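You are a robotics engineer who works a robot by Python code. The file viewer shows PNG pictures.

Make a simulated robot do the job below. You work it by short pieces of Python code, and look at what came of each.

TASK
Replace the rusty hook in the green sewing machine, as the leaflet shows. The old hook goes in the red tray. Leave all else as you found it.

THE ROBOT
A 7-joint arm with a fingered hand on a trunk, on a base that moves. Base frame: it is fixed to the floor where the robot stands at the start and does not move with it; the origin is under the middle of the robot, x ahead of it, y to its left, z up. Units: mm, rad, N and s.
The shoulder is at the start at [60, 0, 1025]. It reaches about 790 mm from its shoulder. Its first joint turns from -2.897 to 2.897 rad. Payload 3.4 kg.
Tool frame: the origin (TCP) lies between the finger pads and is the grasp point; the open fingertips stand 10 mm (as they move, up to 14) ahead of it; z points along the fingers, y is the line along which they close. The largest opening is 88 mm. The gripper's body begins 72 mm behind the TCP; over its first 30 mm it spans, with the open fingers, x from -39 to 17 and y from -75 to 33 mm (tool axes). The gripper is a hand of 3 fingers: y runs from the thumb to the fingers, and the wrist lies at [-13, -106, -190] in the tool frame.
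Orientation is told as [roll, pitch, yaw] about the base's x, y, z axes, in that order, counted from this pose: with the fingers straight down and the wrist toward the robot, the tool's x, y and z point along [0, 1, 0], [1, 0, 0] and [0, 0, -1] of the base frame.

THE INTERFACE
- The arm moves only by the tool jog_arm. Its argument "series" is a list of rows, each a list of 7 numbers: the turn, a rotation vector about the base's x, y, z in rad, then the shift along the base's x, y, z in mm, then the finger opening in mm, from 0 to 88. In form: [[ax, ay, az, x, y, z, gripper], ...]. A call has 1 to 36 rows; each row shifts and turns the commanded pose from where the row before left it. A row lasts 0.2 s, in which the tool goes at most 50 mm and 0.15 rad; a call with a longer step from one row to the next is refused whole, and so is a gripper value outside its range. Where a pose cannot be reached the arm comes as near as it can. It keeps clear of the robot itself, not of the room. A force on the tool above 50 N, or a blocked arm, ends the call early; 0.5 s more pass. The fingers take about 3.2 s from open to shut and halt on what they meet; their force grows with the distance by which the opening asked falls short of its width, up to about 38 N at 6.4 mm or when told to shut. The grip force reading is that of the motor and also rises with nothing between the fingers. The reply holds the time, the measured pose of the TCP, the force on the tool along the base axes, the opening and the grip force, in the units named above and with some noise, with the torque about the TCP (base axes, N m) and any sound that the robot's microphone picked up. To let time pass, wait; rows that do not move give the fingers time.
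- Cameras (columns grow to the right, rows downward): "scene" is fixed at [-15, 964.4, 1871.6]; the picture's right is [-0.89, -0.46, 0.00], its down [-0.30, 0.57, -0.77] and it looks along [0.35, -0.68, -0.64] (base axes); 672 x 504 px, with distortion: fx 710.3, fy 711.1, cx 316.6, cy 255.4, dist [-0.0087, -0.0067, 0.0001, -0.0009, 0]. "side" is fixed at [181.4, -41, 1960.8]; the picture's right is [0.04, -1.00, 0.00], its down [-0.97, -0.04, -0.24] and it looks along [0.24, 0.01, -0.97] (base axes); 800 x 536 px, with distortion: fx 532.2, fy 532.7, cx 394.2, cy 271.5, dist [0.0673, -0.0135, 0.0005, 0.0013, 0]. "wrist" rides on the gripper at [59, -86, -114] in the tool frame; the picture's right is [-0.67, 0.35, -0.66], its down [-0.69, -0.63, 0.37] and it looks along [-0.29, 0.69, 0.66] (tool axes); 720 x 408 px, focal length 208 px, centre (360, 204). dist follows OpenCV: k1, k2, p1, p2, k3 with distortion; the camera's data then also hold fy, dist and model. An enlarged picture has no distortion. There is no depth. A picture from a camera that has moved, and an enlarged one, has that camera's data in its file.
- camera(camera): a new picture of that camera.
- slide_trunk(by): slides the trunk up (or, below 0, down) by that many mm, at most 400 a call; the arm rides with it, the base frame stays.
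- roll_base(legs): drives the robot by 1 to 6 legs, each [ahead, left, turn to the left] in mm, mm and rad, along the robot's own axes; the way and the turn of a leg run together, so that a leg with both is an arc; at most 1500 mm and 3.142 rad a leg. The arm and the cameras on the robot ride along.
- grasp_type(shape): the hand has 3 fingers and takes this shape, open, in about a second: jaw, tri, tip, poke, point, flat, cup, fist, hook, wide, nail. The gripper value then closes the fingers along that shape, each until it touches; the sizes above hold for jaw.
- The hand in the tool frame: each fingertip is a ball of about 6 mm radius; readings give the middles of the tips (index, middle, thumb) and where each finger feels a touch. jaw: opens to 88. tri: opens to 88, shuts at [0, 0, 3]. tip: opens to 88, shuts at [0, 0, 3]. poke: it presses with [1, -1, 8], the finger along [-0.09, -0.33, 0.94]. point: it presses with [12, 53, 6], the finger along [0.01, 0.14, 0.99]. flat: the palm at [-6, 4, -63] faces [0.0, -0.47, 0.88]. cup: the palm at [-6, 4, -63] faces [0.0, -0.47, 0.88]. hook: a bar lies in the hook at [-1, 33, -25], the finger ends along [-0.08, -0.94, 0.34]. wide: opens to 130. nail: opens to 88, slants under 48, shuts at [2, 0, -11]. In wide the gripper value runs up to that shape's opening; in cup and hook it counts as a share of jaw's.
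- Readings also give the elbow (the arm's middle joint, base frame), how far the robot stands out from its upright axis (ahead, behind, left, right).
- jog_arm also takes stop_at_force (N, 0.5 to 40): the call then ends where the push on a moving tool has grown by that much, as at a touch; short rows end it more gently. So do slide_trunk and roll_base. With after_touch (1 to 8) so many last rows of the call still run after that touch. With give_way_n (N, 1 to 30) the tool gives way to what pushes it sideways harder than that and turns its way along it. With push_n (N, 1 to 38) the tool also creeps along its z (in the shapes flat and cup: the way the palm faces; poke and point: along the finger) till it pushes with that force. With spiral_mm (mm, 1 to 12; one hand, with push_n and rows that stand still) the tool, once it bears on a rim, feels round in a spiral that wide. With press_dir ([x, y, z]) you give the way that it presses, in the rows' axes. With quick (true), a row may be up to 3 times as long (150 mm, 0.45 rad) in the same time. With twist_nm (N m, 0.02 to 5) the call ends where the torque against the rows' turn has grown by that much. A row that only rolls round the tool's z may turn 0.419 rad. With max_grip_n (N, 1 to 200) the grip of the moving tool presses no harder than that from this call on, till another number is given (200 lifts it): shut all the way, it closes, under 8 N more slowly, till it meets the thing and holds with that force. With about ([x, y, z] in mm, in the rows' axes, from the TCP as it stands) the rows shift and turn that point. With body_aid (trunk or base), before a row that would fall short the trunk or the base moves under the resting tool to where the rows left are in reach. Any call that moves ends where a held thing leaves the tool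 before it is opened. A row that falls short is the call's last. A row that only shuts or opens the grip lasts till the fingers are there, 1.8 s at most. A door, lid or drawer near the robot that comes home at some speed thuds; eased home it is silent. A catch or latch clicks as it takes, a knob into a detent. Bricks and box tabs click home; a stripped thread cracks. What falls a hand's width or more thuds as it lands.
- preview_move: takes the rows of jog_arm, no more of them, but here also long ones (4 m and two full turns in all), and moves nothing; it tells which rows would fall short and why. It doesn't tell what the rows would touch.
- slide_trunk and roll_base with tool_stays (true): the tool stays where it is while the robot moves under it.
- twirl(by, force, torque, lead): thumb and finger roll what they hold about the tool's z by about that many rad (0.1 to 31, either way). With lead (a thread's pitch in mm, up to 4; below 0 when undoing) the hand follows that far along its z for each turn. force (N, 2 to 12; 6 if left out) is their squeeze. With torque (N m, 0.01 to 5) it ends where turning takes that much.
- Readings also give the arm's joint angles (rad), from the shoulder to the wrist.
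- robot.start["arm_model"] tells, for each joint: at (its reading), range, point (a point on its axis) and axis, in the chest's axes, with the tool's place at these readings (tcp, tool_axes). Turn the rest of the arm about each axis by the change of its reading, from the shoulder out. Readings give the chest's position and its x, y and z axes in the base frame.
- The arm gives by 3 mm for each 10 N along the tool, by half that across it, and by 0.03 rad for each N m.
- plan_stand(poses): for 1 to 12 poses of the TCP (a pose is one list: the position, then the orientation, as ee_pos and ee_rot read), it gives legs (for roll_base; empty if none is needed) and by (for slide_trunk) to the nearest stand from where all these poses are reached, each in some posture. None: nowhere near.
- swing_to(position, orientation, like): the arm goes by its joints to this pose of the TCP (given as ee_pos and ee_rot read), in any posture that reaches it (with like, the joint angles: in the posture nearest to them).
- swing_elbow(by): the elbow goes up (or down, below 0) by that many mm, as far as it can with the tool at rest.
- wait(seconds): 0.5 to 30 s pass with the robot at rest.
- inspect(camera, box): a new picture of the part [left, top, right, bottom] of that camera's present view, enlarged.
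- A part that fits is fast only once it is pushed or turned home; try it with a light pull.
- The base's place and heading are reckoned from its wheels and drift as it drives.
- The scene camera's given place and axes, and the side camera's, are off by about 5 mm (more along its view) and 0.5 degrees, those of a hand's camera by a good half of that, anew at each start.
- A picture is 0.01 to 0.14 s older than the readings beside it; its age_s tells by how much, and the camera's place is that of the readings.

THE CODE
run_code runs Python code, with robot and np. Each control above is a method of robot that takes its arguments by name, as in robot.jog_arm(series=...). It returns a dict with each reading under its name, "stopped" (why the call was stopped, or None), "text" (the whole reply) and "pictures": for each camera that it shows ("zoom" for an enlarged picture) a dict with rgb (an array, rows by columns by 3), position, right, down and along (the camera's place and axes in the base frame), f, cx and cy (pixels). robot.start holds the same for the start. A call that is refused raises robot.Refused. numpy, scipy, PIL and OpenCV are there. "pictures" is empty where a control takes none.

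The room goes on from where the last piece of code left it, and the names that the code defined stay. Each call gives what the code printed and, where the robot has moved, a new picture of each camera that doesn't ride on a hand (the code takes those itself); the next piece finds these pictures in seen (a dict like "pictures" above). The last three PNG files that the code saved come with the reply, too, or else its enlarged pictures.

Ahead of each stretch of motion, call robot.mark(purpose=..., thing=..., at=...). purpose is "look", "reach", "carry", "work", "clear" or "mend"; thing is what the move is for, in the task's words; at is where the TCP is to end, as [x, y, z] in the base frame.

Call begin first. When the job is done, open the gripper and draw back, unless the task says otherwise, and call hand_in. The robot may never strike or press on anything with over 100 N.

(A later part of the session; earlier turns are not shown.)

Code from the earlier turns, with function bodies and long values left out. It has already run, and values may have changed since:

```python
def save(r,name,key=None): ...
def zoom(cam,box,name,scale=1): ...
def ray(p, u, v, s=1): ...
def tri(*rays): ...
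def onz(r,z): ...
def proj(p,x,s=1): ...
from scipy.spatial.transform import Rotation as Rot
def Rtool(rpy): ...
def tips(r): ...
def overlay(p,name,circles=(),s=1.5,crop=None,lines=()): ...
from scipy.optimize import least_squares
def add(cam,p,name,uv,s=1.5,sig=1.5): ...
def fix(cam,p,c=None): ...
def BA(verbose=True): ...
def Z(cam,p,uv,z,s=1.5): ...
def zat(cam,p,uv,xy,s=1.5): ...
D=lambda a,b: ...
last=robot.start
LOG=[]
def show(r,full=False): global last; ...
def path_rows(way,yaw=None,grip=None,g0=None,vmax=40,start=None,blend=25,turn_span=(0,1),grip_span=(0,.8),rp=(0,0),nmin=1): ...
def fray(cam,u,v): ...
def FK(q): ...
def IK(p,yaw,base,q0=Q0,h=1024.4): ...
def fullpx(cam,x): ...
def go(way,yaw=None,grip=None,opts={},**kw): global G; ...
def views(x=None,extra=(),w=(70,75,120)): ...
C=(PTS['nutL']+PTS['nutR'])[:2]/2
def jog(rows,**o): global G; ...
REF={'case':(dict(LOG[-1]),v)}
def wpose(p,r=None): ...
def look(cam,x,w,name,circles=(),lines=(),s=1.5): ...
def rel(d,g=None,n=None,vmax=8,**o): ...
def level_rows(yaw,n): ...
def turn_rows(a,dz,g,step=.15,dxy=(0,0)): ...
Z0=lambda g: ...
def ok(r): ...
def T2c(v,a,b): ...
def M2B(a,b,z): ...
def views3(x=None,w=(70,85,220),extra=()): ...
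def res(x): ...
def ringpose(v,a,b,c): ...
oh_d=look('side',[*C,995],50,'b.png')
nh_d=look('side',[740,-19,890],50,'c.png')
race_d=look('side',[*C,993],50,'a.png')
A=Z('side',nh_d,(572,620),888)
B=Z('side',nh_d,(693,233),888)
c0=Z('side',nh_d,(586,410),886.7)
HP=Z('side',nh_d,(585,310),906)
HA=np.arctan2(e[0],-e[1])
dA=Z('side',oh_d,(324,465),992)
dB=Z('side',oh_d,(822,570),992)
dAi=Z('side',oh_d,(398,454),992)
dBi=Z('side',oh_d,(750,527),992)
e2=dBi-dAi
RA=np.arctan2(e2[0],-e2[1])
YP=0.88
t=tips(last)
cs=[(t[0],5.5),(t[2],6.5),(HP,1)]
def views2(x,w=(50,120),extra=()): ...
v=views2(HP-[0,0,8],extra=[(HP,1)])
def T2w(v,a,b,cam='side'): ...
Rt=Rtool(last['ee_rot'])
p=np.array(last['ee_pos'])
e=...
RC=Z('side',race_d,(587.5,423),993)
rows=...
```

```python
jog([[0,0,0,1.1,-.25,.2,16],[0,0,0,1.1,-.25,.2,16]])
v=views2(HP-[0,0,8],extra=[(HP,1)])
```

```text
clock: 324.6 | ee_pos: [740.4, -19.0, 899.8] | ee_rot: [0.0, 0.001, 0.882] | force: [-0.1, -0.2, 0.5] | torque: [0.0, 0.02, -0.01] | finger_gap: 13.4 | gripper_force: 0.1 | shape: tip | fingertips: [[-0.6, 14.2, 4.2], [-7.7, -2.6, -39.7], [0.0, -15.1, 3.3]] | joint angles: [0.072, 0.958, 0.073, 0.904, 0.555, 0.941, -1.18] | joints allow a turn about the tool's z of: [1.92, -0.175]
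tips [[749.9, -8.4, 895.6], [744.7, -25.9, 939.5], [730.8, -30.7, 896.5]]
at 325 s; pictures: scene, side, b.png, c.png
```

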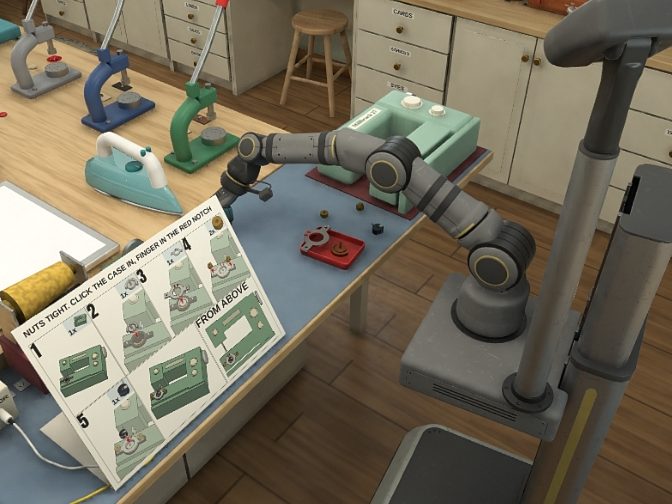

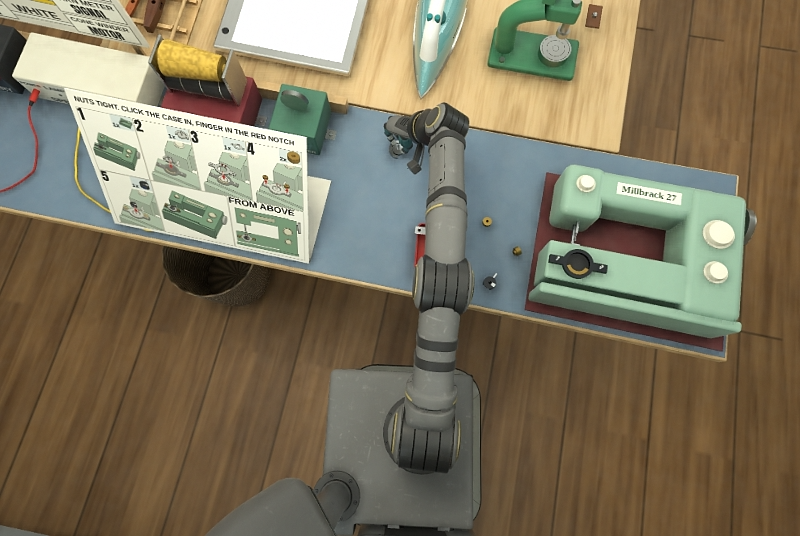

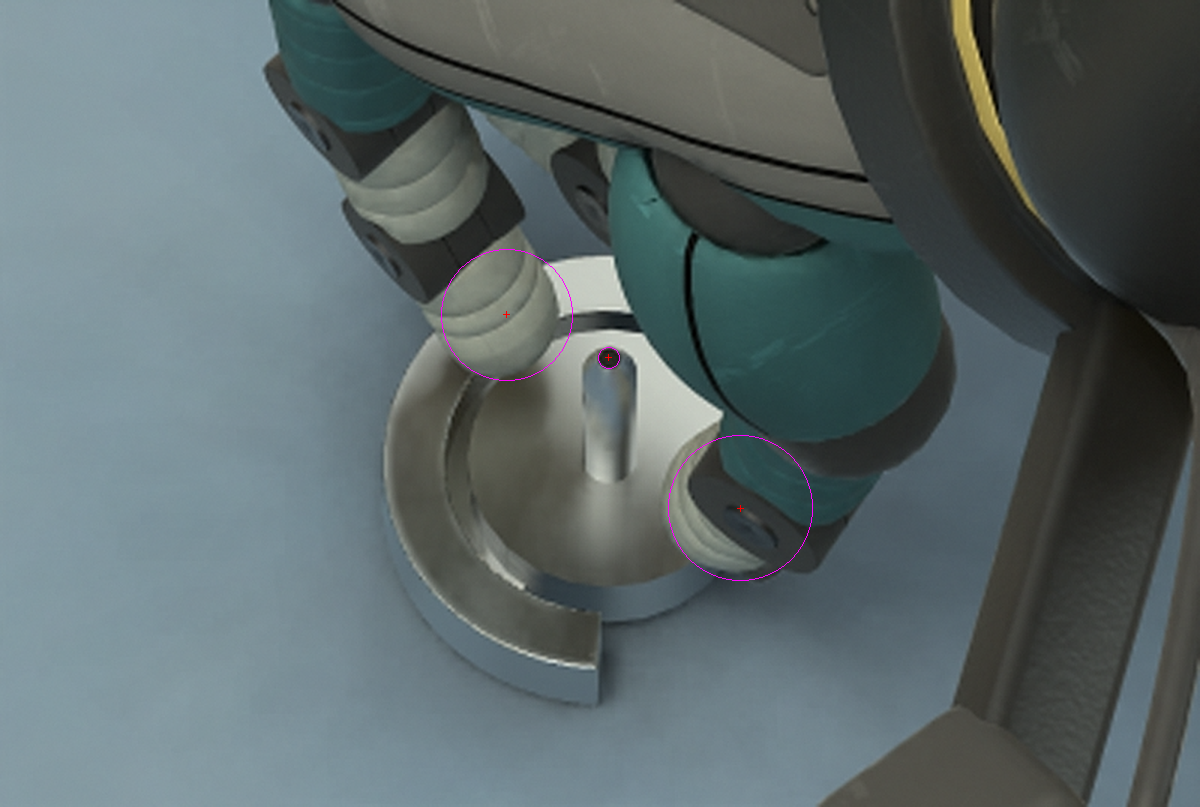

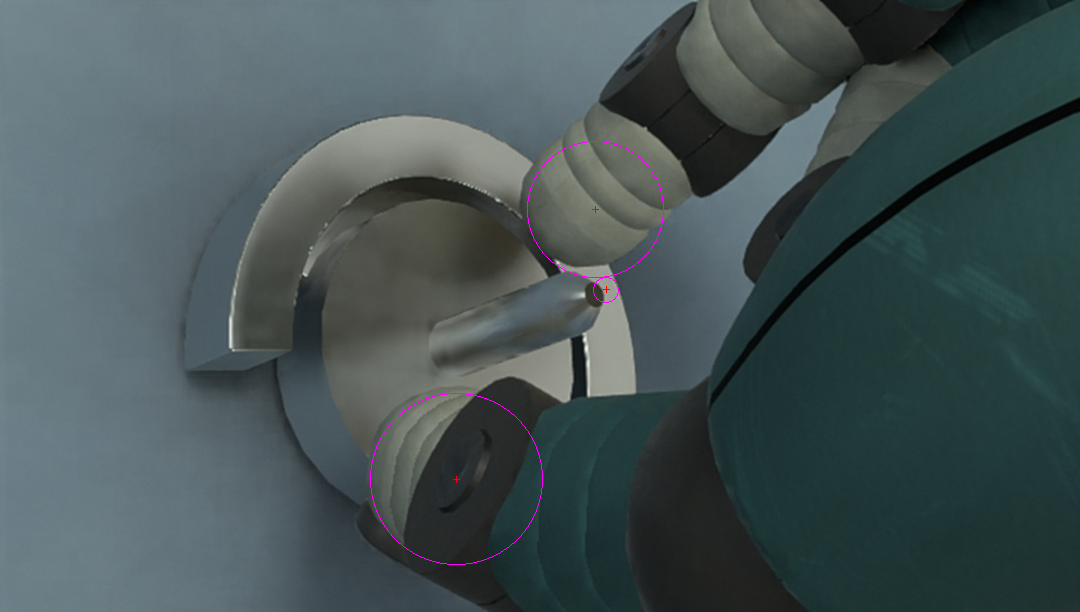

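```python
jog([Z0(2.0)],max_grip_n=2.5)
print(last['text'])
if 'touch' in last['text']:
    robot.mark(purpose='carry',thing='new hook',at=[float(RC[0]),float(RC[1]),1005])
    jog([[0,0,0,0,0,4,2.0],[0,0,0,0,0,8,2.0]])
v=views2(np.array(last['ee_pos'])-[0,0,8],w=(60,150))
```

```text
clock: 325.6 | ee_pos: [740.5, -19.2, 899.8] | ee_rot: [0.0, 0.001, 0.882] | force: [0.4, 0.1, 0.0] | mean force: [0.03, 0.25, -0.19] | torque: [0.01, -0.01, 0.05] | finger_gap: 5.8 | gripper_force: 2.9 | shape: tip | fingertips: [[1.3, 5.7, 3.1], [-8.2, -2.6, -40.4], [-0.1, -8.5, 1.7]] | touch: [[0.8, 1.7, 2.6], -, [1.4, -2.9, 2.1]] | joint angles: [0.073, 0.958, 0.073, 0.904, 0.555, 0.941, -1.18] | joints allow a turn about the tool's z of: [1.92, -0.175]
clock: 325.6
ee_pos: [740.5, -19.2, 899.8]
ee_rot: [0.0, 0.001, 0.882]
force: [0.4, 0.1, 0.0]
mean force: [0.03, 0.25, -0.19]
torque: [0.01, -0.01, 0.05]
finger_gap: 5.8
gripper_force: 2.9
shape: tip
fingertips: [[1.3, 5.7, 3.1], [-8.2, -2.6, -40.4], [-0.1, -8.5, 1.7]]
touch: [[0.8, 1.7, 2.6], -, [1.4, -2.9, 2.1]]
joint angles: [0.073, 0.958, 0.073, 0.904, 0.555, 0.941, -1.18]
elbow: [375.0, -104.5, 1146.4]
joints allow a turn about the tool's z of: [1.92, -0.175]
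trunk travel left (down, up): [-498.0, 92.0]
robot x, y, heading: [86.7, -87.0, -0.002]
stands out: [694.0, 278.0, 275.0, 276.0]
chest position: [83.9, -88.4, 1024.6]
chest axes: [[1.0, 0.0001, -0.0002], [-0.0001, 1.0, -0.0005], [0.0002, 0.0005, 1.0]]
clock: 326.7 | ee_pos: [741.5, -17.5, 912.5] | ee_rot: [0.0, 0.001, 0.882] | force: [0.1, 0.3, -0.2] | torque: [0.01, -0.03, 0.01] | finger_gap: 3.7 | gripper_force: 2.6 | shape: tip | fingertips: [[1.3, 5.7, 3.1], [-6.7, -3.5, -42.3], [0.5, -8.1, 2.4]] | touch: [[2.1, 1.9, 2.8], -, [1.1, -2.2, 1.6]] | joint angles: [0.068, 0.948, 0.068, 0.883, 0.548, 0.967, -1.159] | joints allow a turn about the tool's z of: [1.92, -0.175]
tips [[744.1, -12.3, 909.4], [744.5, -24.4, 954.8], [736.0, -23.4, 910.1]]
at 327 s; pictures: scene, side, b.png, c.png
```

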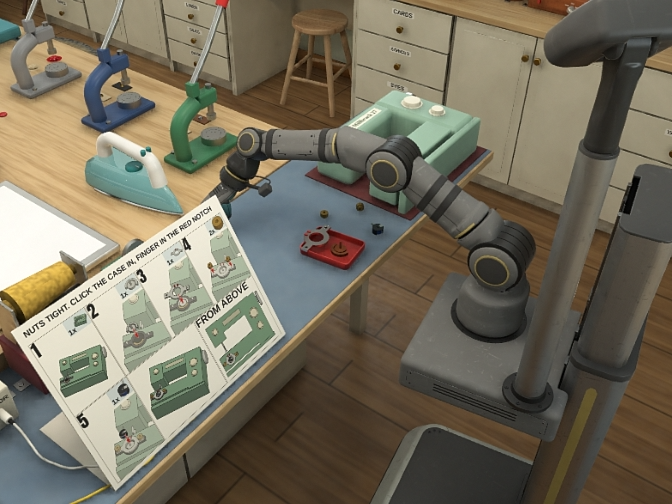

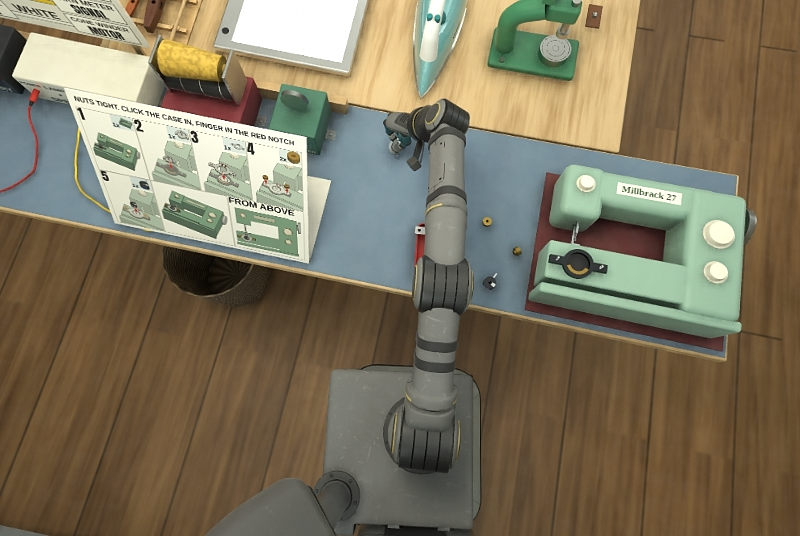

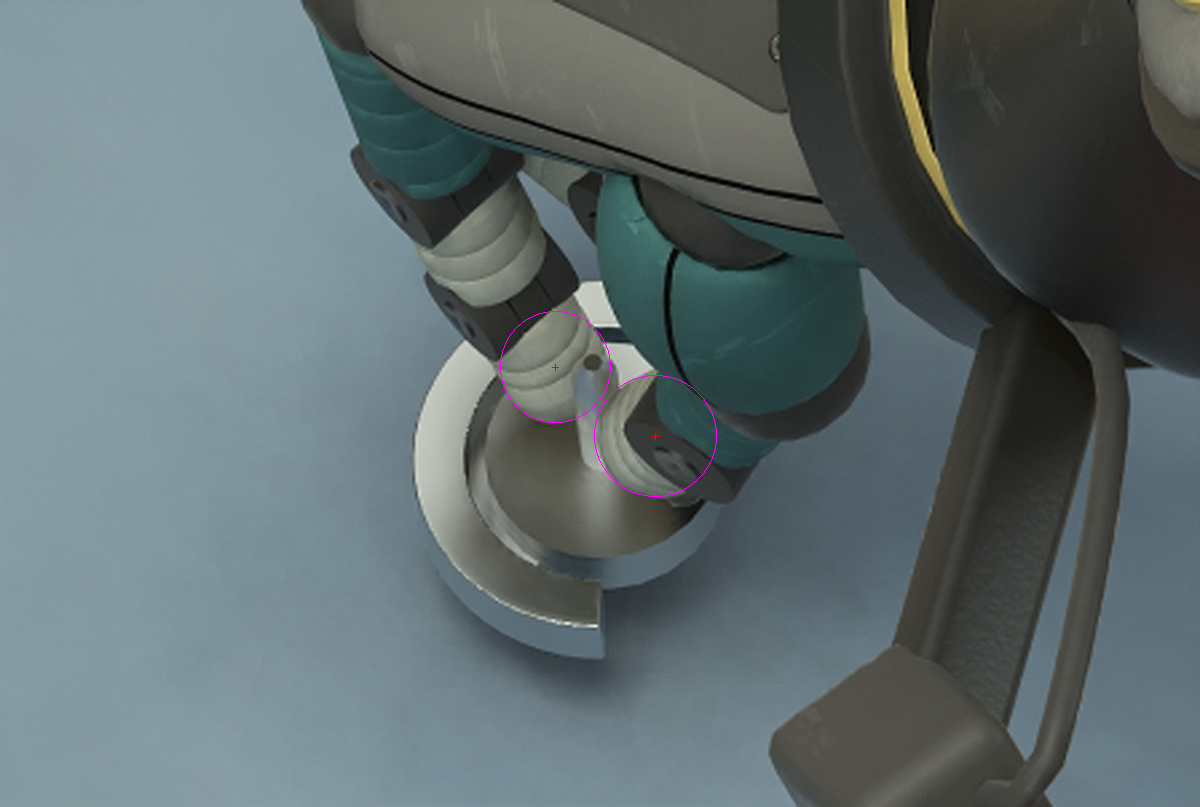

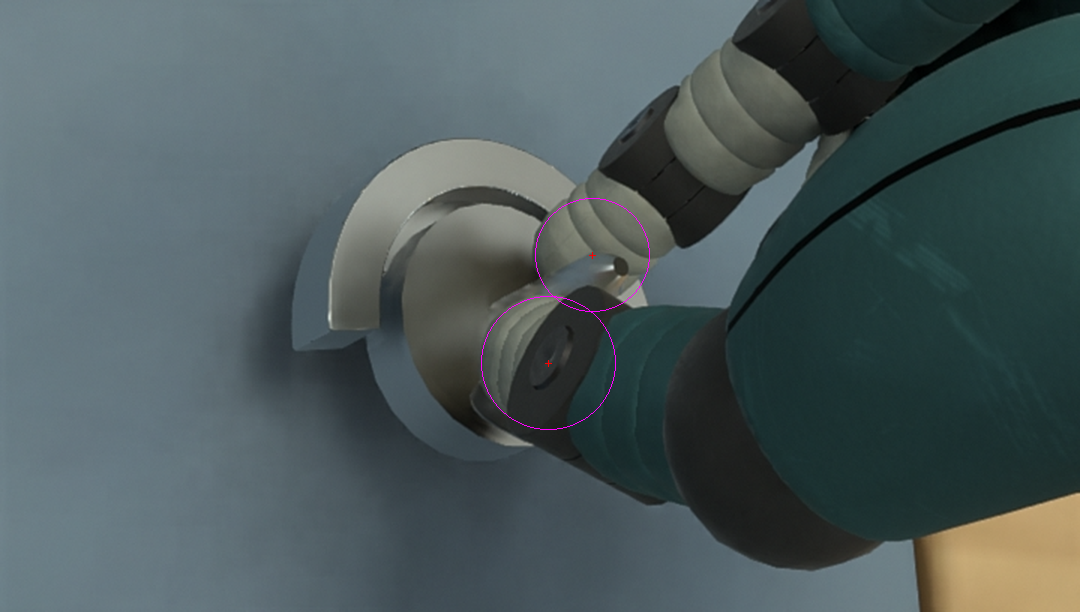

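```python
REF['new_up']=(dict(LOG[-1]),v)
YI=YP+RA-HA
go([[540,-230,1036],[*RC[:2],1036],[*RC[:2],1020]],YI,2.0,vmax=44,blend=50,turn_span=(0,.95))
v=views([*RC[:2],1002],w=(60,85,160))
```

```text
clock: 331.1 | ee_pos: [462.1, -368.1, 1018.7] | ee_rot: [-0.001, 0.002, -0.632] | force: [-0.5, -0.5, -0.4] | torque: [-0.01, 0.02, 0.02] | finger_gap: 3.8 | gripper_force: 2.7 | shape: tip | fingertips: [[1.3, 5.7, 3.1], [-7.3, -2.9, -42.5], [-1.0, -8.3, 2.0]] | touch: [[1.9, 2.2, 3.3], -, [1.5, -3.2, 2.3]] | joint angles: [0.403, -0.072, -0.37, 2.0, 0.113, 0.572, -0.223] | joints allow a turn about the tool's z of: [0.0, -2.269]
at 331 s; pictures: scene, side, a.png, b.png, c.png
```

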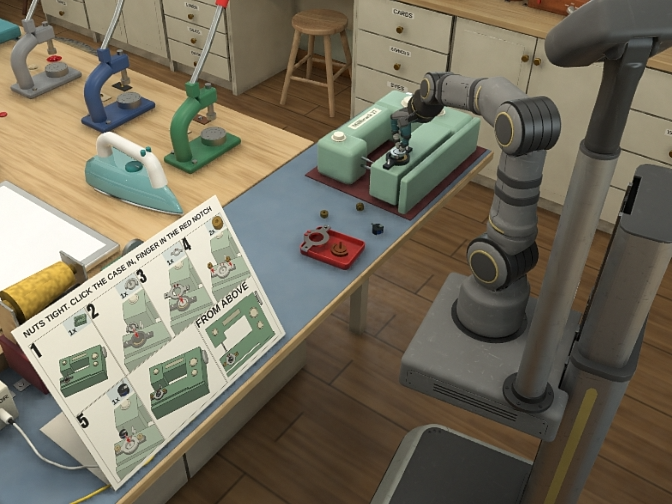

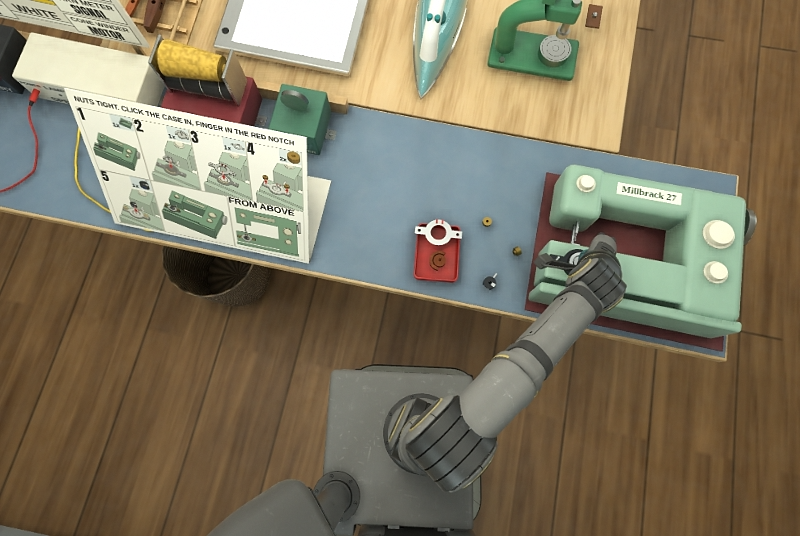

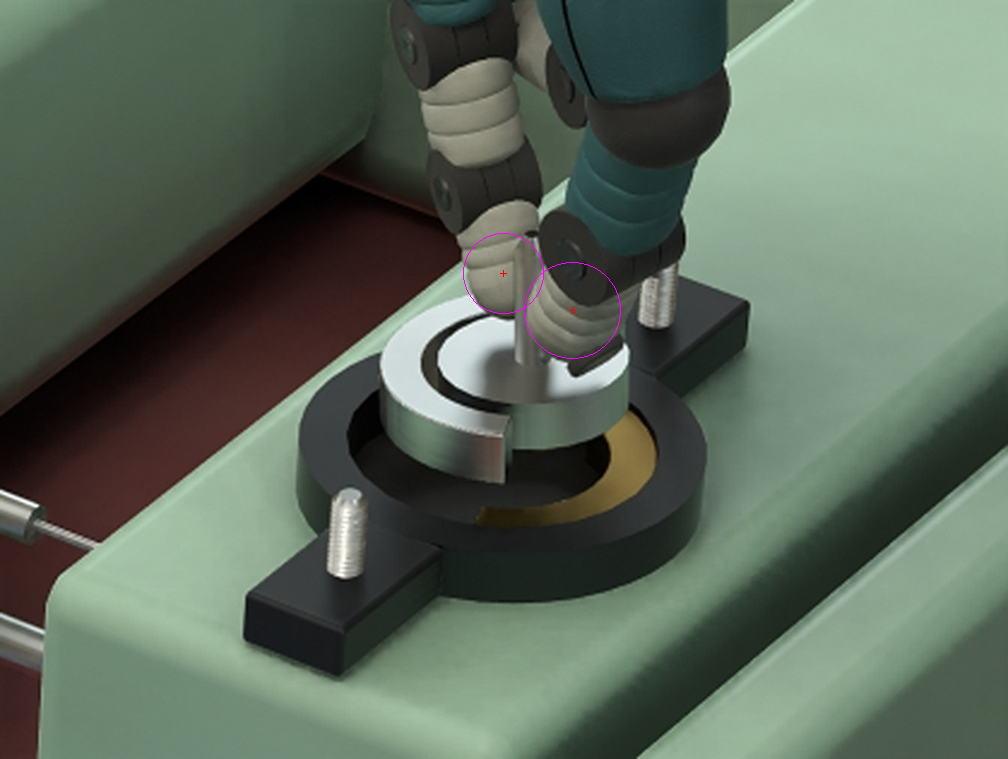

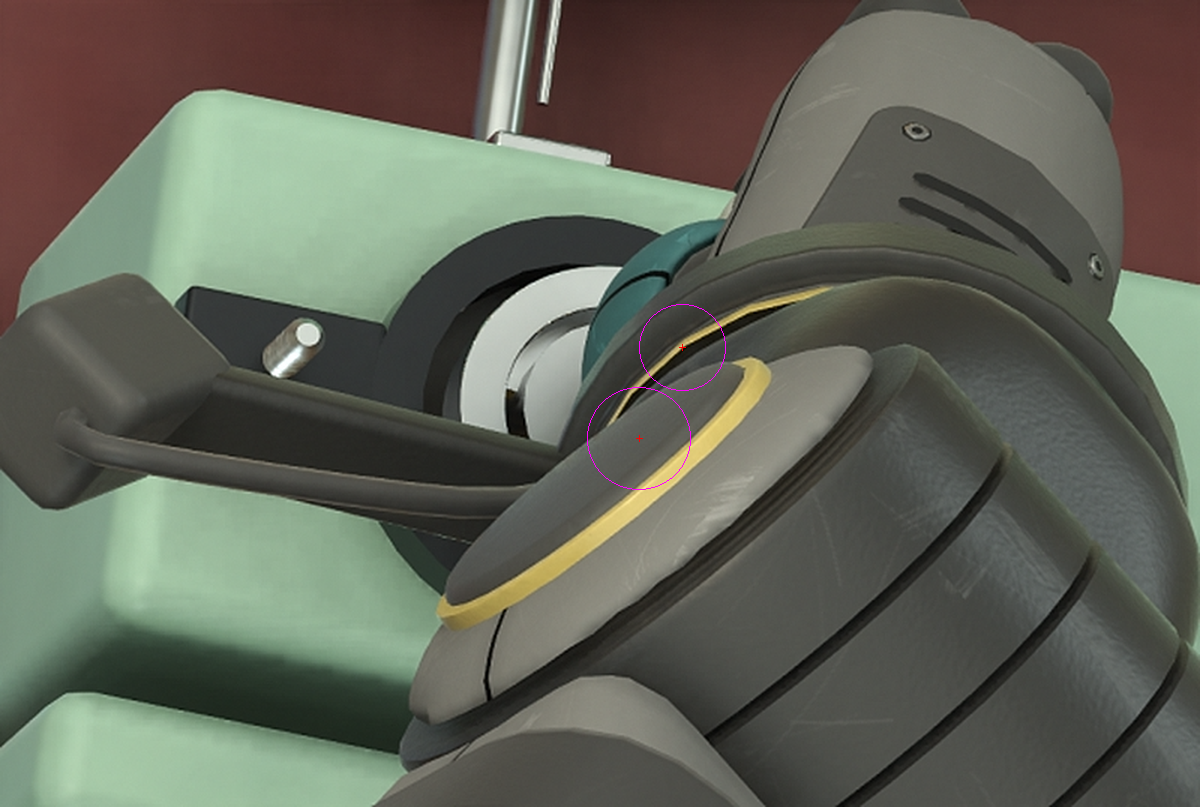

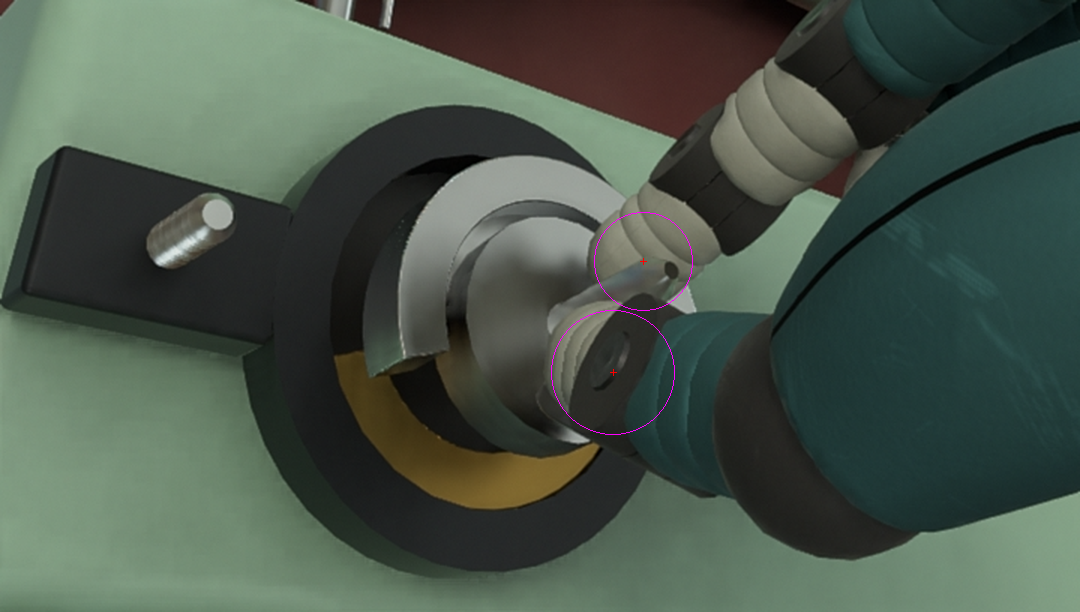

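```python
def circ(r,z,a0=-np.pi,a1=np.pi,n=240): 
    a=np.linspace(a0,a1,n);return np.c_[r*np.cos(a),r*np.sin(a),np.full(n,z)]
def projm(p,X,s=1.5):
    q=np.atleast_2d(X)-p['position'];z=q@p['along']
    return (np.c_[p['cx']+p['f']*(q@p['right'])/z,p['cy']+p['f']*(q@p['down'])/z]+.5)*s-.5
def cdist(U,u):
    a=U[:-1];d=U[1:]-a;t=np.clip(((u-a)*d).sum(1)/(d*d).sum(1),0,1);e=np.array(u)-(a+d*t[:,None]);i=np.argmin((e*e).sum(1))
    return np.sign(d[i,0]*e[i,1]-d[i,1]*e[i,0])*np.linalg.norm(e[i])
def resid(cams,obs,R,t):
    r=[]
    for cam,X,uv in obs:
        U=projm(cams[cam],np.atleast_2d(X)@R.T+t)
        if len(U)==1: r+=list(U[0]-uv)
        else: r+=[cdist(U,u) for u in uv]
    return np.array(r)
def camset(v,wobs=None):
    cams={k:fix(k,p) for k,p in zip(('scene','side','wrist'),v) if p is not None}
    if wobs:
        s=least_squares(lambda d:np.r_[resid(cams,wobs,np.eye(3),-d),d*1.0],np.zeros(3));print('wrist shift',s.x,np.abs(s.fun).max())
        cams['wrist']['position']=cams['wrist']['position']+s.x
    return cams
def fitpose(cams,obs,t0,yaw0):
    f=lambda x:resid(cams,obs,(Rot.from_rotvec([x[3],x[4],0])*Rot.from_rotvec([0,0,x[5]])).as_matrix(),x[:3])
    s=least_squares(f,[*t0,0,0,yaw0],loss='soft_l1',f_scale=2);print('pose',s.x,'res',s.fun.round(1));return s.x
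SLt=Z('side',race_d,(124,275),1003.7);SRt=Z('side',race_d,(1154,484),1003.7);print(SLt,SRt,(SLt+SRt)/2)
# race circles from the fixed cameras
cams={'side':fix('side',race_d),'scene':fix('scene',v[0])}
def fr(x):
    return resid(cams,[('side',circ(x[3],0),[(565,79),(300,190),(880,255),(600,766),(300,620),(860,660)]),('side',circ(x[4],0),[(565,159),(315,400),(860,445),(740,222),(370,247)]),('scene',circ(x[3],0),[(299,440),(706,450),(500,546),(620,528),(340,377)])],np.eye(3),x[:3])
s=least_squares(fr,[*RC,28,21.3]);print('race',s.x,s.fun.round(1));RC=s.x[:3];RO,RI=s.x[3:]
ea=np.radians(103);pol=lambda r,a,z:np.array([r*np.cos(a),r*np.sin(a),z])
cams=camset(v,[('wrist',SLt,(217,212)),('wrist',circ(RO,0)+RC,[(460,105),(330,162),(275,300),(330,490),(490,571),(600,535)])])
obs=[('scene',[0,0,25.5],(532,233)),('scene',pol(20.9,ea,7.5),(503,433)),('scene',pol(20.9,ea,0),(503,483)),('scene',pol(14.75,ea,7.5),(511,416)),('scene',circ(20.9,7.5),[(380,366),(400,325)]),('scene',circ(13,6.3),[(439,360),(629,352),(560,402)]),
('wrist',[0,0,25.5],(671,270)),('wrist',pol(20.9,ea,7.5),(404,359)),('wrist',pol(20.9,ea,0),(370,377)),('wrist',pol(14.75,ea,7.5),(447,350)),('wrist',circ(20.9,7.5),[(520,155),(450,178),(412,235),(600,179)]),('wrist',circ(14.75,7.5),[(530,200),(447,290)]),('wrist',circ(13,6.3),[(467,305),(540,217)]),
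('side',circ(20.9,7.5),[(461,400),(500,310),(600,266),(545,278)]),('side',circ(14.75,7.5),[(505,400),(580,310)])]
hp=fitpose(cams,obs,[462,-367,998],0);print('target yaw',RA)
```

```text
[ 470.876 -326.493 1003.7  ] [ 457.35  -405.642 1003.7  ] [ 464.113 -366.067 1003.7  ]
race [ 463.597 -365.254  993.283   27.973   21.274] [ 1.   1.3 -0.3 -0.4  6.9 -2.4  2.1 -3.4  3.7 -0.4 -2.   1.9 -1.7 -1.5
 -5.2 -8. ]
wrist shift [-1.575  0.209  0.764] 2.680582032104885
pose [ 459.635 -365.427  999.893   -0.01     0.1     -0.033] res [-2.2  6.4  0.  -0.5  1.5 -2.4  0.9 -6.4 -0.1 -1.7 -0.2  1.3 -6.  -9.2
  1.8  0.8 -2.3 -0.4  1.2  8.2 -3.   0.   2.2 -1.3 -2.   4.   3.9 -8.4
  4.5 -2.2 -4.  -0.4 -1.5  2.3  3.4]
target yaw -0.17327041963669482
at 331 s; pictures: none, as the robot has not moved
```

```python
from scipy import ndimage as ndi
def snap(cams,obs,R,t,w=6):
    out=[]
    for cam,X,uv in obs:
        X=np.atleast_2d(X)
        if len(X)==1: out.append((cam,X,uv));continue
        U=projm(cams[cam],X@R.T+t);im=ndi.gaussian_filter(np.array(cams[cam]['rgb'],float),(.7,.7,0));new=[]
        for u in uv:
            i=min(np.argmin(np.linalg.norm(U-u,axis=1)),len(U)-2);d=U[i+1]-U[i];d/=np.linalg.norm(d);n=np.array([-d[1],d[0]])
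            ss=np.arange(-w,w+.01,.25);P=np.array(u)[None,None]+ss[:,None,None]*n+np.arange(-3,4)[None,:,None]*d;P=(P+.5)/1.5-.5
            prof=np.stack([ndi.map_coordinates(im[...,c],[P[...,1],P[...,0]],order=3,mode='nearest').mean(1) for c in range(3)],1)
            g=np.linalg.norm(np.gradient(prof,axis=0),axis=1);new.append(np.array(u)+n*ss[np.argmax(g)])
        out.append((cam,X,new))
    return out
c2={'side':fix('side',race_d),'scene':fix('scene',v[0])}
ro=snap(c2,[('side',circ(28,0),[(565,79),(300,190),(880,255),(430,105),(760,130)]),('side',circ(21.3,0),[(565,159),(860,445),(740,222),(470,178),(835,330)]),('scene',circ(28,0),[(299,440),(706,450),(340,377),(690,405)]),('scene',circ(21.3,0),[(347,440),(658,455),(520,526),(620,503)])],np.eye(3),RC,8)
def fr(x): return resid(c2,[(c,circ(x[3+i%2],0),u) for i,(c,_,u) in enumerate(ro)],np.eye(3),x[:3])
s=least_squares(fr,[*RC,28,21.3],loss='soft_l1');print('race',s.x,s.fun.round(1));RC=s.x[:3];RO,RI=s.x[3:]
cams=camset(v)
wo=snap(cams,[('wrist',SLt,(217,212)),('wrist',circ(RO,0)+RC,[(460,105),(330,162),(390,120),(540,125),(620,513)])],np.eye(3),np.zeros(3))
cams=camset(v,wo)
RR_=lambda x:(Rot.from_rotvec([x[3],x[4],0])*Rot.from_rotvec([0,0,x[5]])).as_matrix()
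obs2=snap(cams,obs,RR_(hp),hp[:3])
hp=fitpose(cams,obs2,hp[:3],0)
def hooklines(x):
    L=[circ(20.9,7.5,-ea,ea),circ(14.75,7.5,-ea,ea),circ(13,6.3),circ(20.9,0,0,ea),np.array([pol(14.75,ea,7.5),pol(20.9,ea,7.5),pol(20.9,ea,0)]),np.array([[0,0,6.3],[0,0,25.5]])]
    return [l@RR_(x).T+x[:3] for l in L]+[circ(RO,0)+RC,circ(RI,0)+RC]
for k,n in zip(('scene','side','wrist'),'abc'): overlay(cams[k],n+'.png',lines=hooklines(hp))
```

```text
race [ 464.054 -365.971  992.008   28.013   21.338] [-0.6  0.4 -0.1  0.  -0.2 -0.1 -0.1  0.3  0.2  0.4  0.5  0.5 -0.7  0.2
 -0.4 -1.8 -0.6  0.4]
wrist shift [-1.446 -0.073  0.349] 1.445710301378121
pose [ 459.671 -365.313  999.888   -0.005    0.102   -0.029] res [ -2.7   6.3   0.   -0.9   1.4  -2.7   0.7  -6.6  -0.4  -3.9   1.1   1.7
 -11.8  -8.8   1.2   0.4  -2.   -1.2   1.7   7.8  -2.8  -0.9   0.6   0.3
  -1.8   4.1   1.8  -8.    4.3  -1.6  -1.5  -0.5  -0.6   2.3   3.9]
at 331 s; pictures: a.png, b.png, c.png
```

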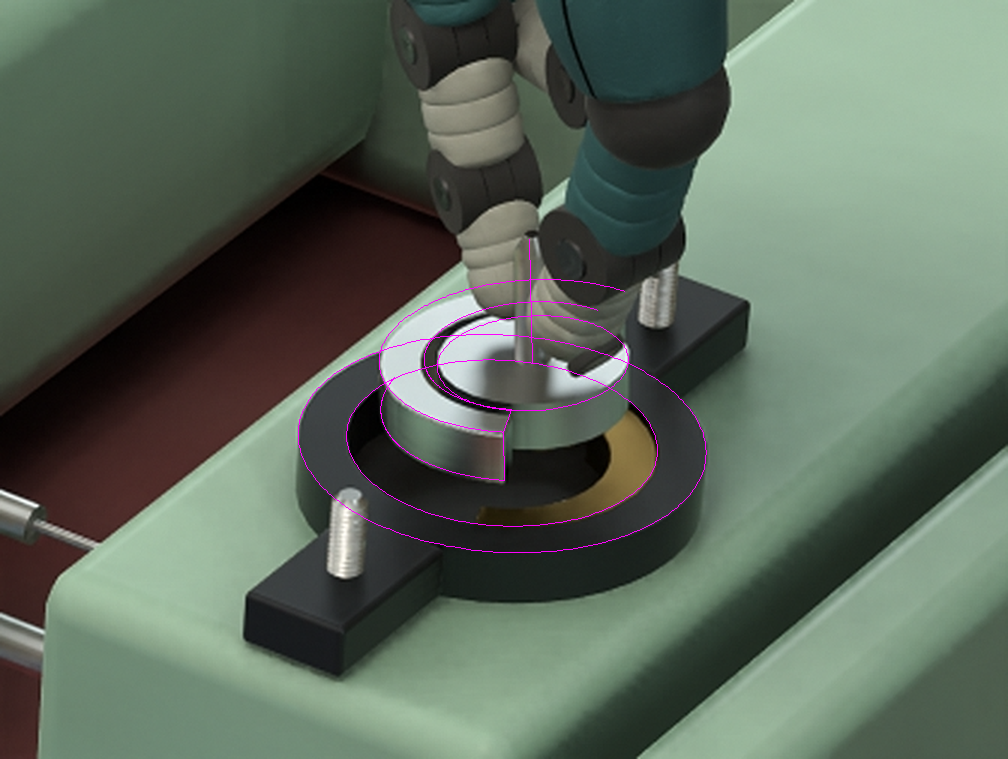

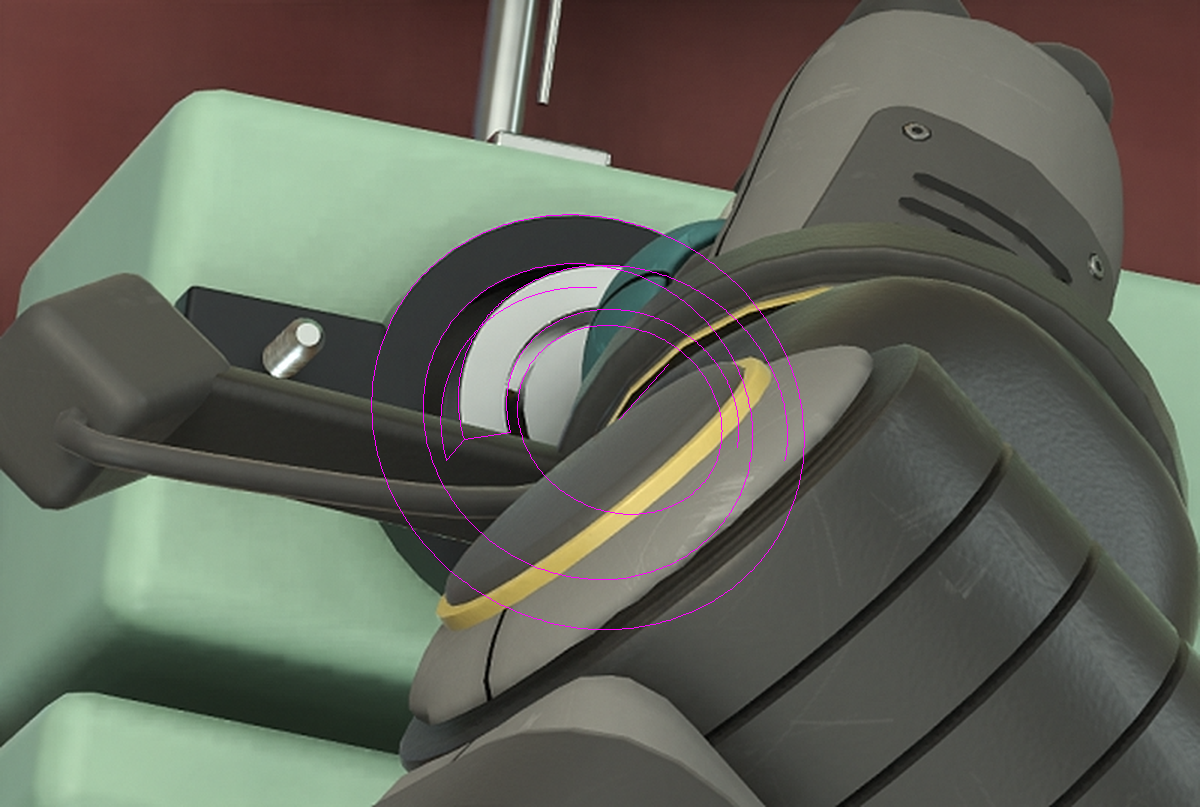

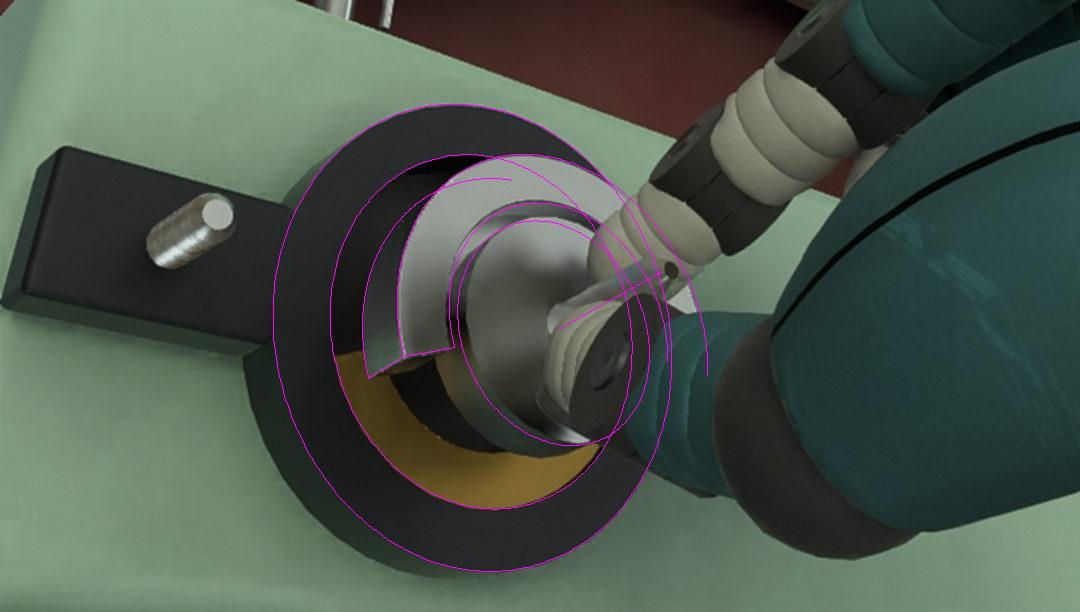

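```python
def hookmodel(d):
    ro,ri,h,rd,hd,hpn=d
    return dict(pin=np.array([0,0,hpn]),Ao=pol(ro,ea,h),Ab=pol(ro,ea,0),Ai=pol(ri,ea,h),Bo=pol(ro,-ea,h),Bi=pol(ri,-ea,h),out=circ(ro,h),inn=circ(ri,h),disc=circ(rd,hd),outb=circ(ro,0),discb=circ(rd,0))
keys=['pin','Ao','Ab','Ai','out','disc','pin','Ao','Ab','Ai','out','inn','disc','out','inn']
def f(x):
    M=hookmodel(x[6:]);return np.r_[resid(cams,[(c,M[k],u) for k,(c,_,u) in zip(keys,obs2)],RR_(x),x[:3]),(x[6]-20.8)*10,(x[9]-13)*10]
s=least_squares(f,[*hp,20.9,14.75,7.5,13,6.3,25.5],loss='soft_l1',f_scale=1.5);print(s.x,s.fun.round(1));HD=s.x[6:];hp=s.x[:6];HM=hookmodel(HD)
def align_rows(x,target,yaw,n,g,level=1.0):
    R=Rot.from_matrix(RR_(x));dR=Rot.from_rotvec([0,0,yaw-x[5]])*Rot.from_rotvec([-x[3]*level,-x[4]*level,0])
    p=np.array(last['ee_pos']);pn=np.array(target)+dR.apply(p-x[:3]);rv=dR.as_rotvec();print('turn',rv,'shift',pn-p)
    return [[*(rv/n),*((pn-p)/n),g]]*n
assert np.abs(s.fun).max()<5
jog(align_rows(hp,[RC[0],RC[1],994.0],RA,3,2.0))
v=views([*RC[:2],1000],w=(60,85,160))
```

```text
[ 459.885 -365.576  999.158    0.011    0.088   -0.028   20.896   15.353
    7.225   13.002    8.213   26.842] [-0.4 -0.1  0.3  2.2  0.6 -1.1  0.1 -0.8 -0.6 -1.5 -0.2  0.7 -2.3  0.
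  0.3  0.2 -1.1 -1.   0.7  2.1 -0.9  0.2  1.4  0.8  0.5  0.3 -3.7  1.7
 -1.2 -0.3 -0.1  0.3  0.5 -1.3  0.5  1.   0. ]
turn [-0.017 -0.087 -0.146] shift [ 2.096 -0.232 -5.014]
clock: 332.5 | ee_pos: [465.5, -366.4, 1012.9] | ee_rot: [0.039, -0.079, -0.774] | force: [0.1, 0.4, -0.4] | torque: [-0.01, 0.0, 0.01] | finger_gap: 4.2 | gripper_force: 2.5 | shape: tip | fingertips: [[1.3, 5.7, 3.1], [-7.3, -2.9, -42.5], [0.1, -8.8, 1.2]] | touch: [[1.7, 2.0, 3.4], -, [0.5, -3.1, 2.2]] | joint angles: [0.433, -0.113, -0.305, 2.093, -0.045, 0.433, 0.072] | joints allow a turn about the tool's z of: [0.0, 0.0]
at 333 s; pictures: scene, side, a.png, b.png, c.png
```

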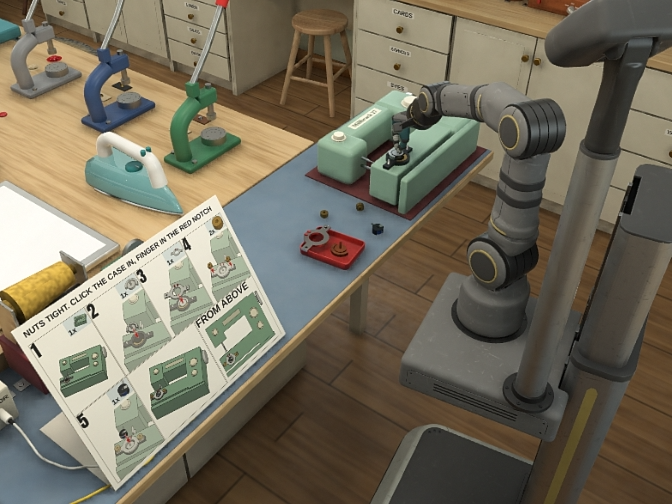

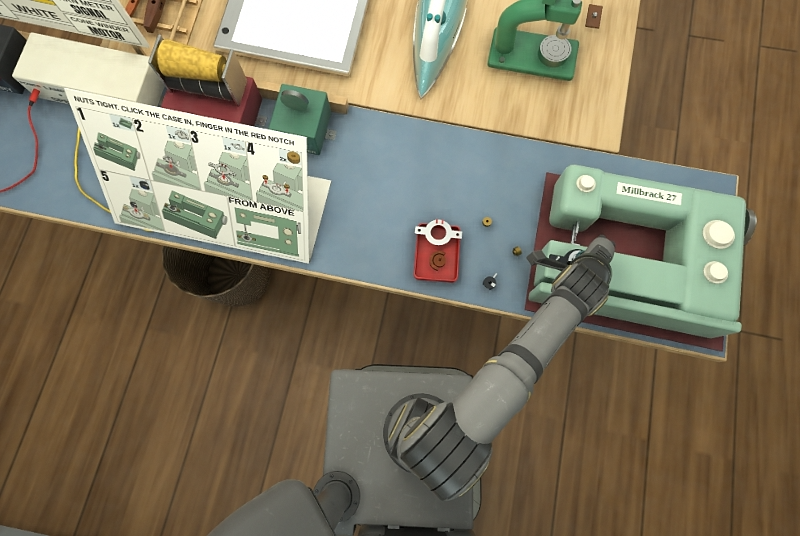

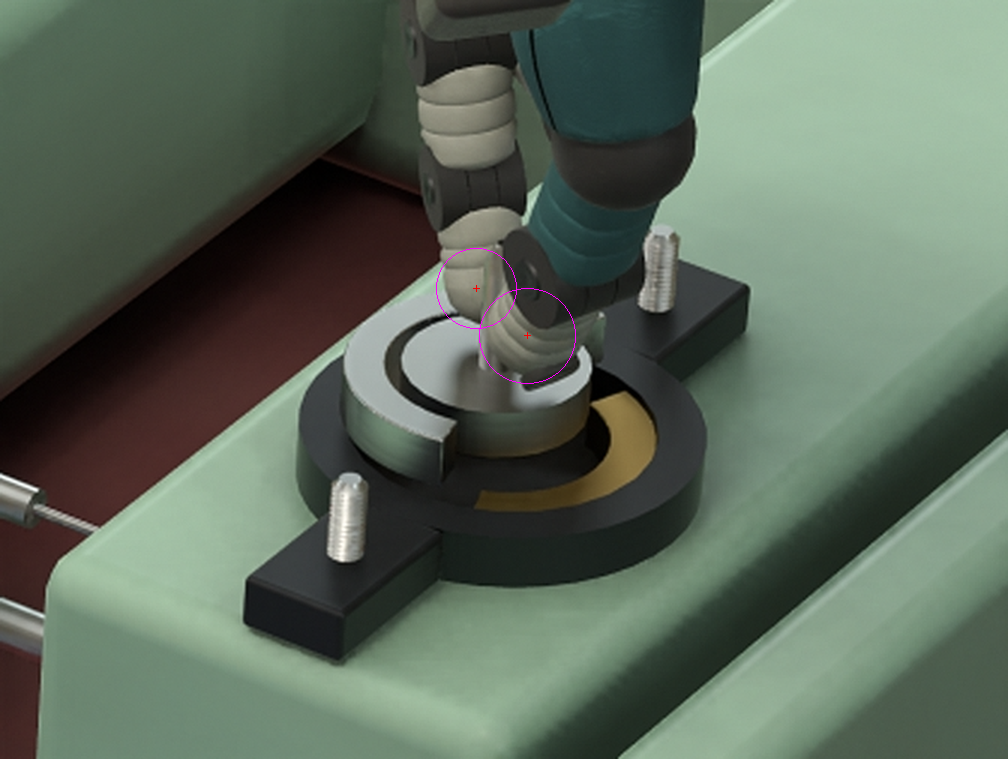

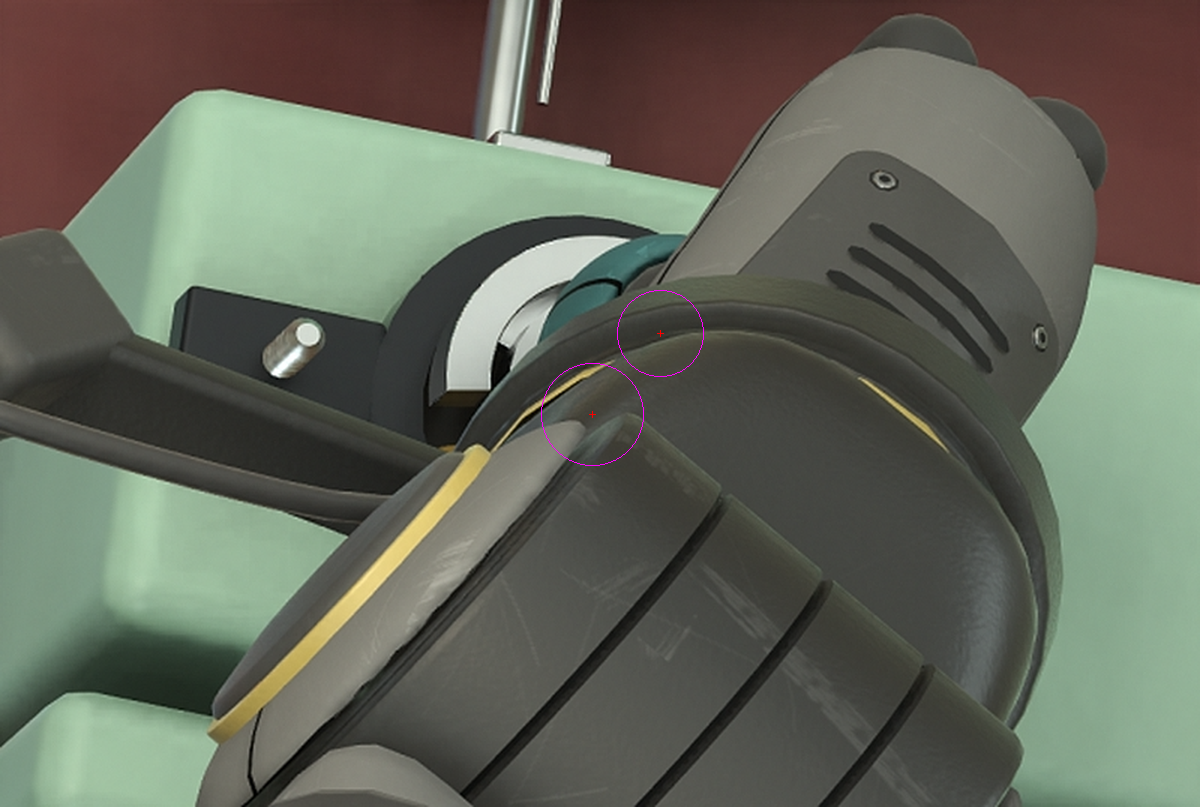

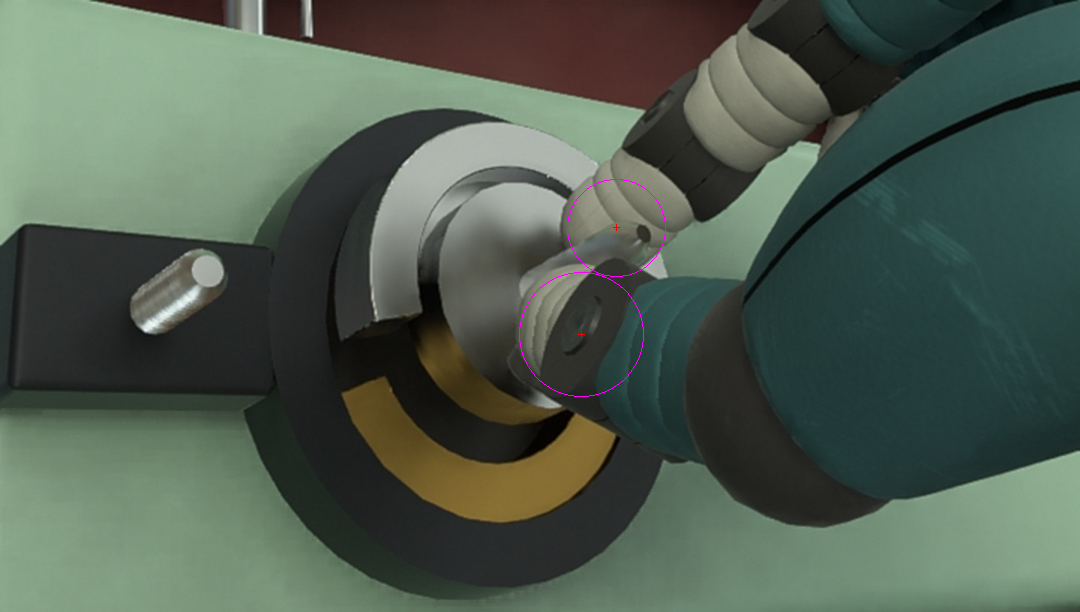

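```python
def hookfit(v,wl,ob,t0,yaw0=RA):
    cams=camset(v)
    if wl:
        wo=[('wrist',SLt,wl[0]),('wrist',circ(RO,0)+RC,wl[1])]
        cams=camset(v,wo);wo=snap(cams,wo,np.eye(3),np.zeros(3),4);cams=camset(v,wo)
    o=[(c,HM[k],u) for c,k,u in ob]
    x=fitpose(cams,o,t0,yaw0);o=snap(cams,o,RR_(x),x[:3],4);x=fitpose(cams,o,x[:3],x[5]);print('off',x[:3]-RC,'yaw off',x[5]-RA);return x,cams
hp,cams=hookfit(v,((208,270),[(440,109),(330,155),(380,121),(290,218),(630,512)]),
[('scene','Ao',(440,437)),('scene','Ab',(440,482)),('scene','Ai',(456,421)),('scene','Bo',(605,316)),('scene','out',[(343,365),(365,318),(400,298)]),('scene','disc',[(402,360),(592,365),(500,412),(440,321)]),
('wrist','pin',(643,234)),('wrist','Ao',(376,322)),('wrist','Ab',(341,339)),('wrist','Ai',(421,314)),('wrist','out',[(490,122),(420,148),(380,210),(570,143)]),('wrist','inn',[(500,167),(419,255)]),('wrist','disc',[(439,270),(510,182)]),
('side','Ao',(446,389)),('side','Ai',(491,390)),('side','out',[(457,325),(500,268),(595,235),(545,244)]),('side','inn',[(500,335),(545,291)])],[466,-366,994])
```

```text
wrist shift [-1.743 -0.491  2.893] 2.8925985468829785
wrist shift [-1.427 -1.267  1.698] 1.6981931396260956
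pose [ 465.549 -365.729  994.218    0.001    0.001   -0.187] res [ 2.9  2.8 -0.7  3.   1.1 -0.9  0.5 -0.9  0.8  1.2  1.6 -0.1  0.4  1.8
 -3.6  0.2  2.1  0.2 -2.5 -0.2  0.5  0.1 -2.1 -0.1  0.4 -0.4  1.7 -1.
 -1.5  1.2 -0.1  1.3  0.7 -0.7 -0.2 -0.2 -0.6  0.1 -0.8  0.4 -1.5]
pose [ 465.539 -365.534  994.264    0.007    0.005   -0.184] res [ 2.8  2.4 -0.7  2.8  0.9 -1.2 -0.4 -0.4 -0.3  0.   6.4  0.   0.2  2.7
 -2.9 -0.1  1.  -0.2 -2.5 -0.9  0.9 -0.4 -2.1  0.1  0.8  0.7  0.3  0.1
 -0.   1.1 -0.8  0.6  0.6 -1.5 -0.3 -0.2 -0.3 -0.2  0.1  0.3 -0. ]
off [1.485 0.437 2.255] yaw off -0.011115234029469068
at 333 s; pictures: none, as the robot has not moved
```

```python
jog([[0,0,0,-1.3,-.3,-.3,2.0],[0,0,0,-.6,-.1,-.7,2.0]]+[[0,0,0,0,0,-1.3,2.0]]*3,stop_at_force=2)
v=views([*RC[:2],1000],w=(60,85,160))
```

```text
clock: 333.9 | ee_pos: [463.2, -366.6, 1011.6] | ee_rot: [0.039, -0.079, -0.774] | force: [-0.4, -0.6, 1.3] | torque: [-0.02, -0.01, 0.02] | finger_gap: 4.3 | gripper_force: 2.3 | shape: tip | fingertips: [[1.3, 5.7, 3.1], [-7.3, -2.9, -42.5], [1.3, -8.6, 1.7]] | touch: [[2.5, 1.6, 2.2], -, [2.5, -2.8, 1.4]] | joint angles: [0.435, -0.115, -0.307, 2.105, -0.045, 0.422, 0.07] | joints allow a turn about the tool's z of: [0.0, 0.0]
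at 334 s; pictures: scene, side, a.png, b.png, c.png
```

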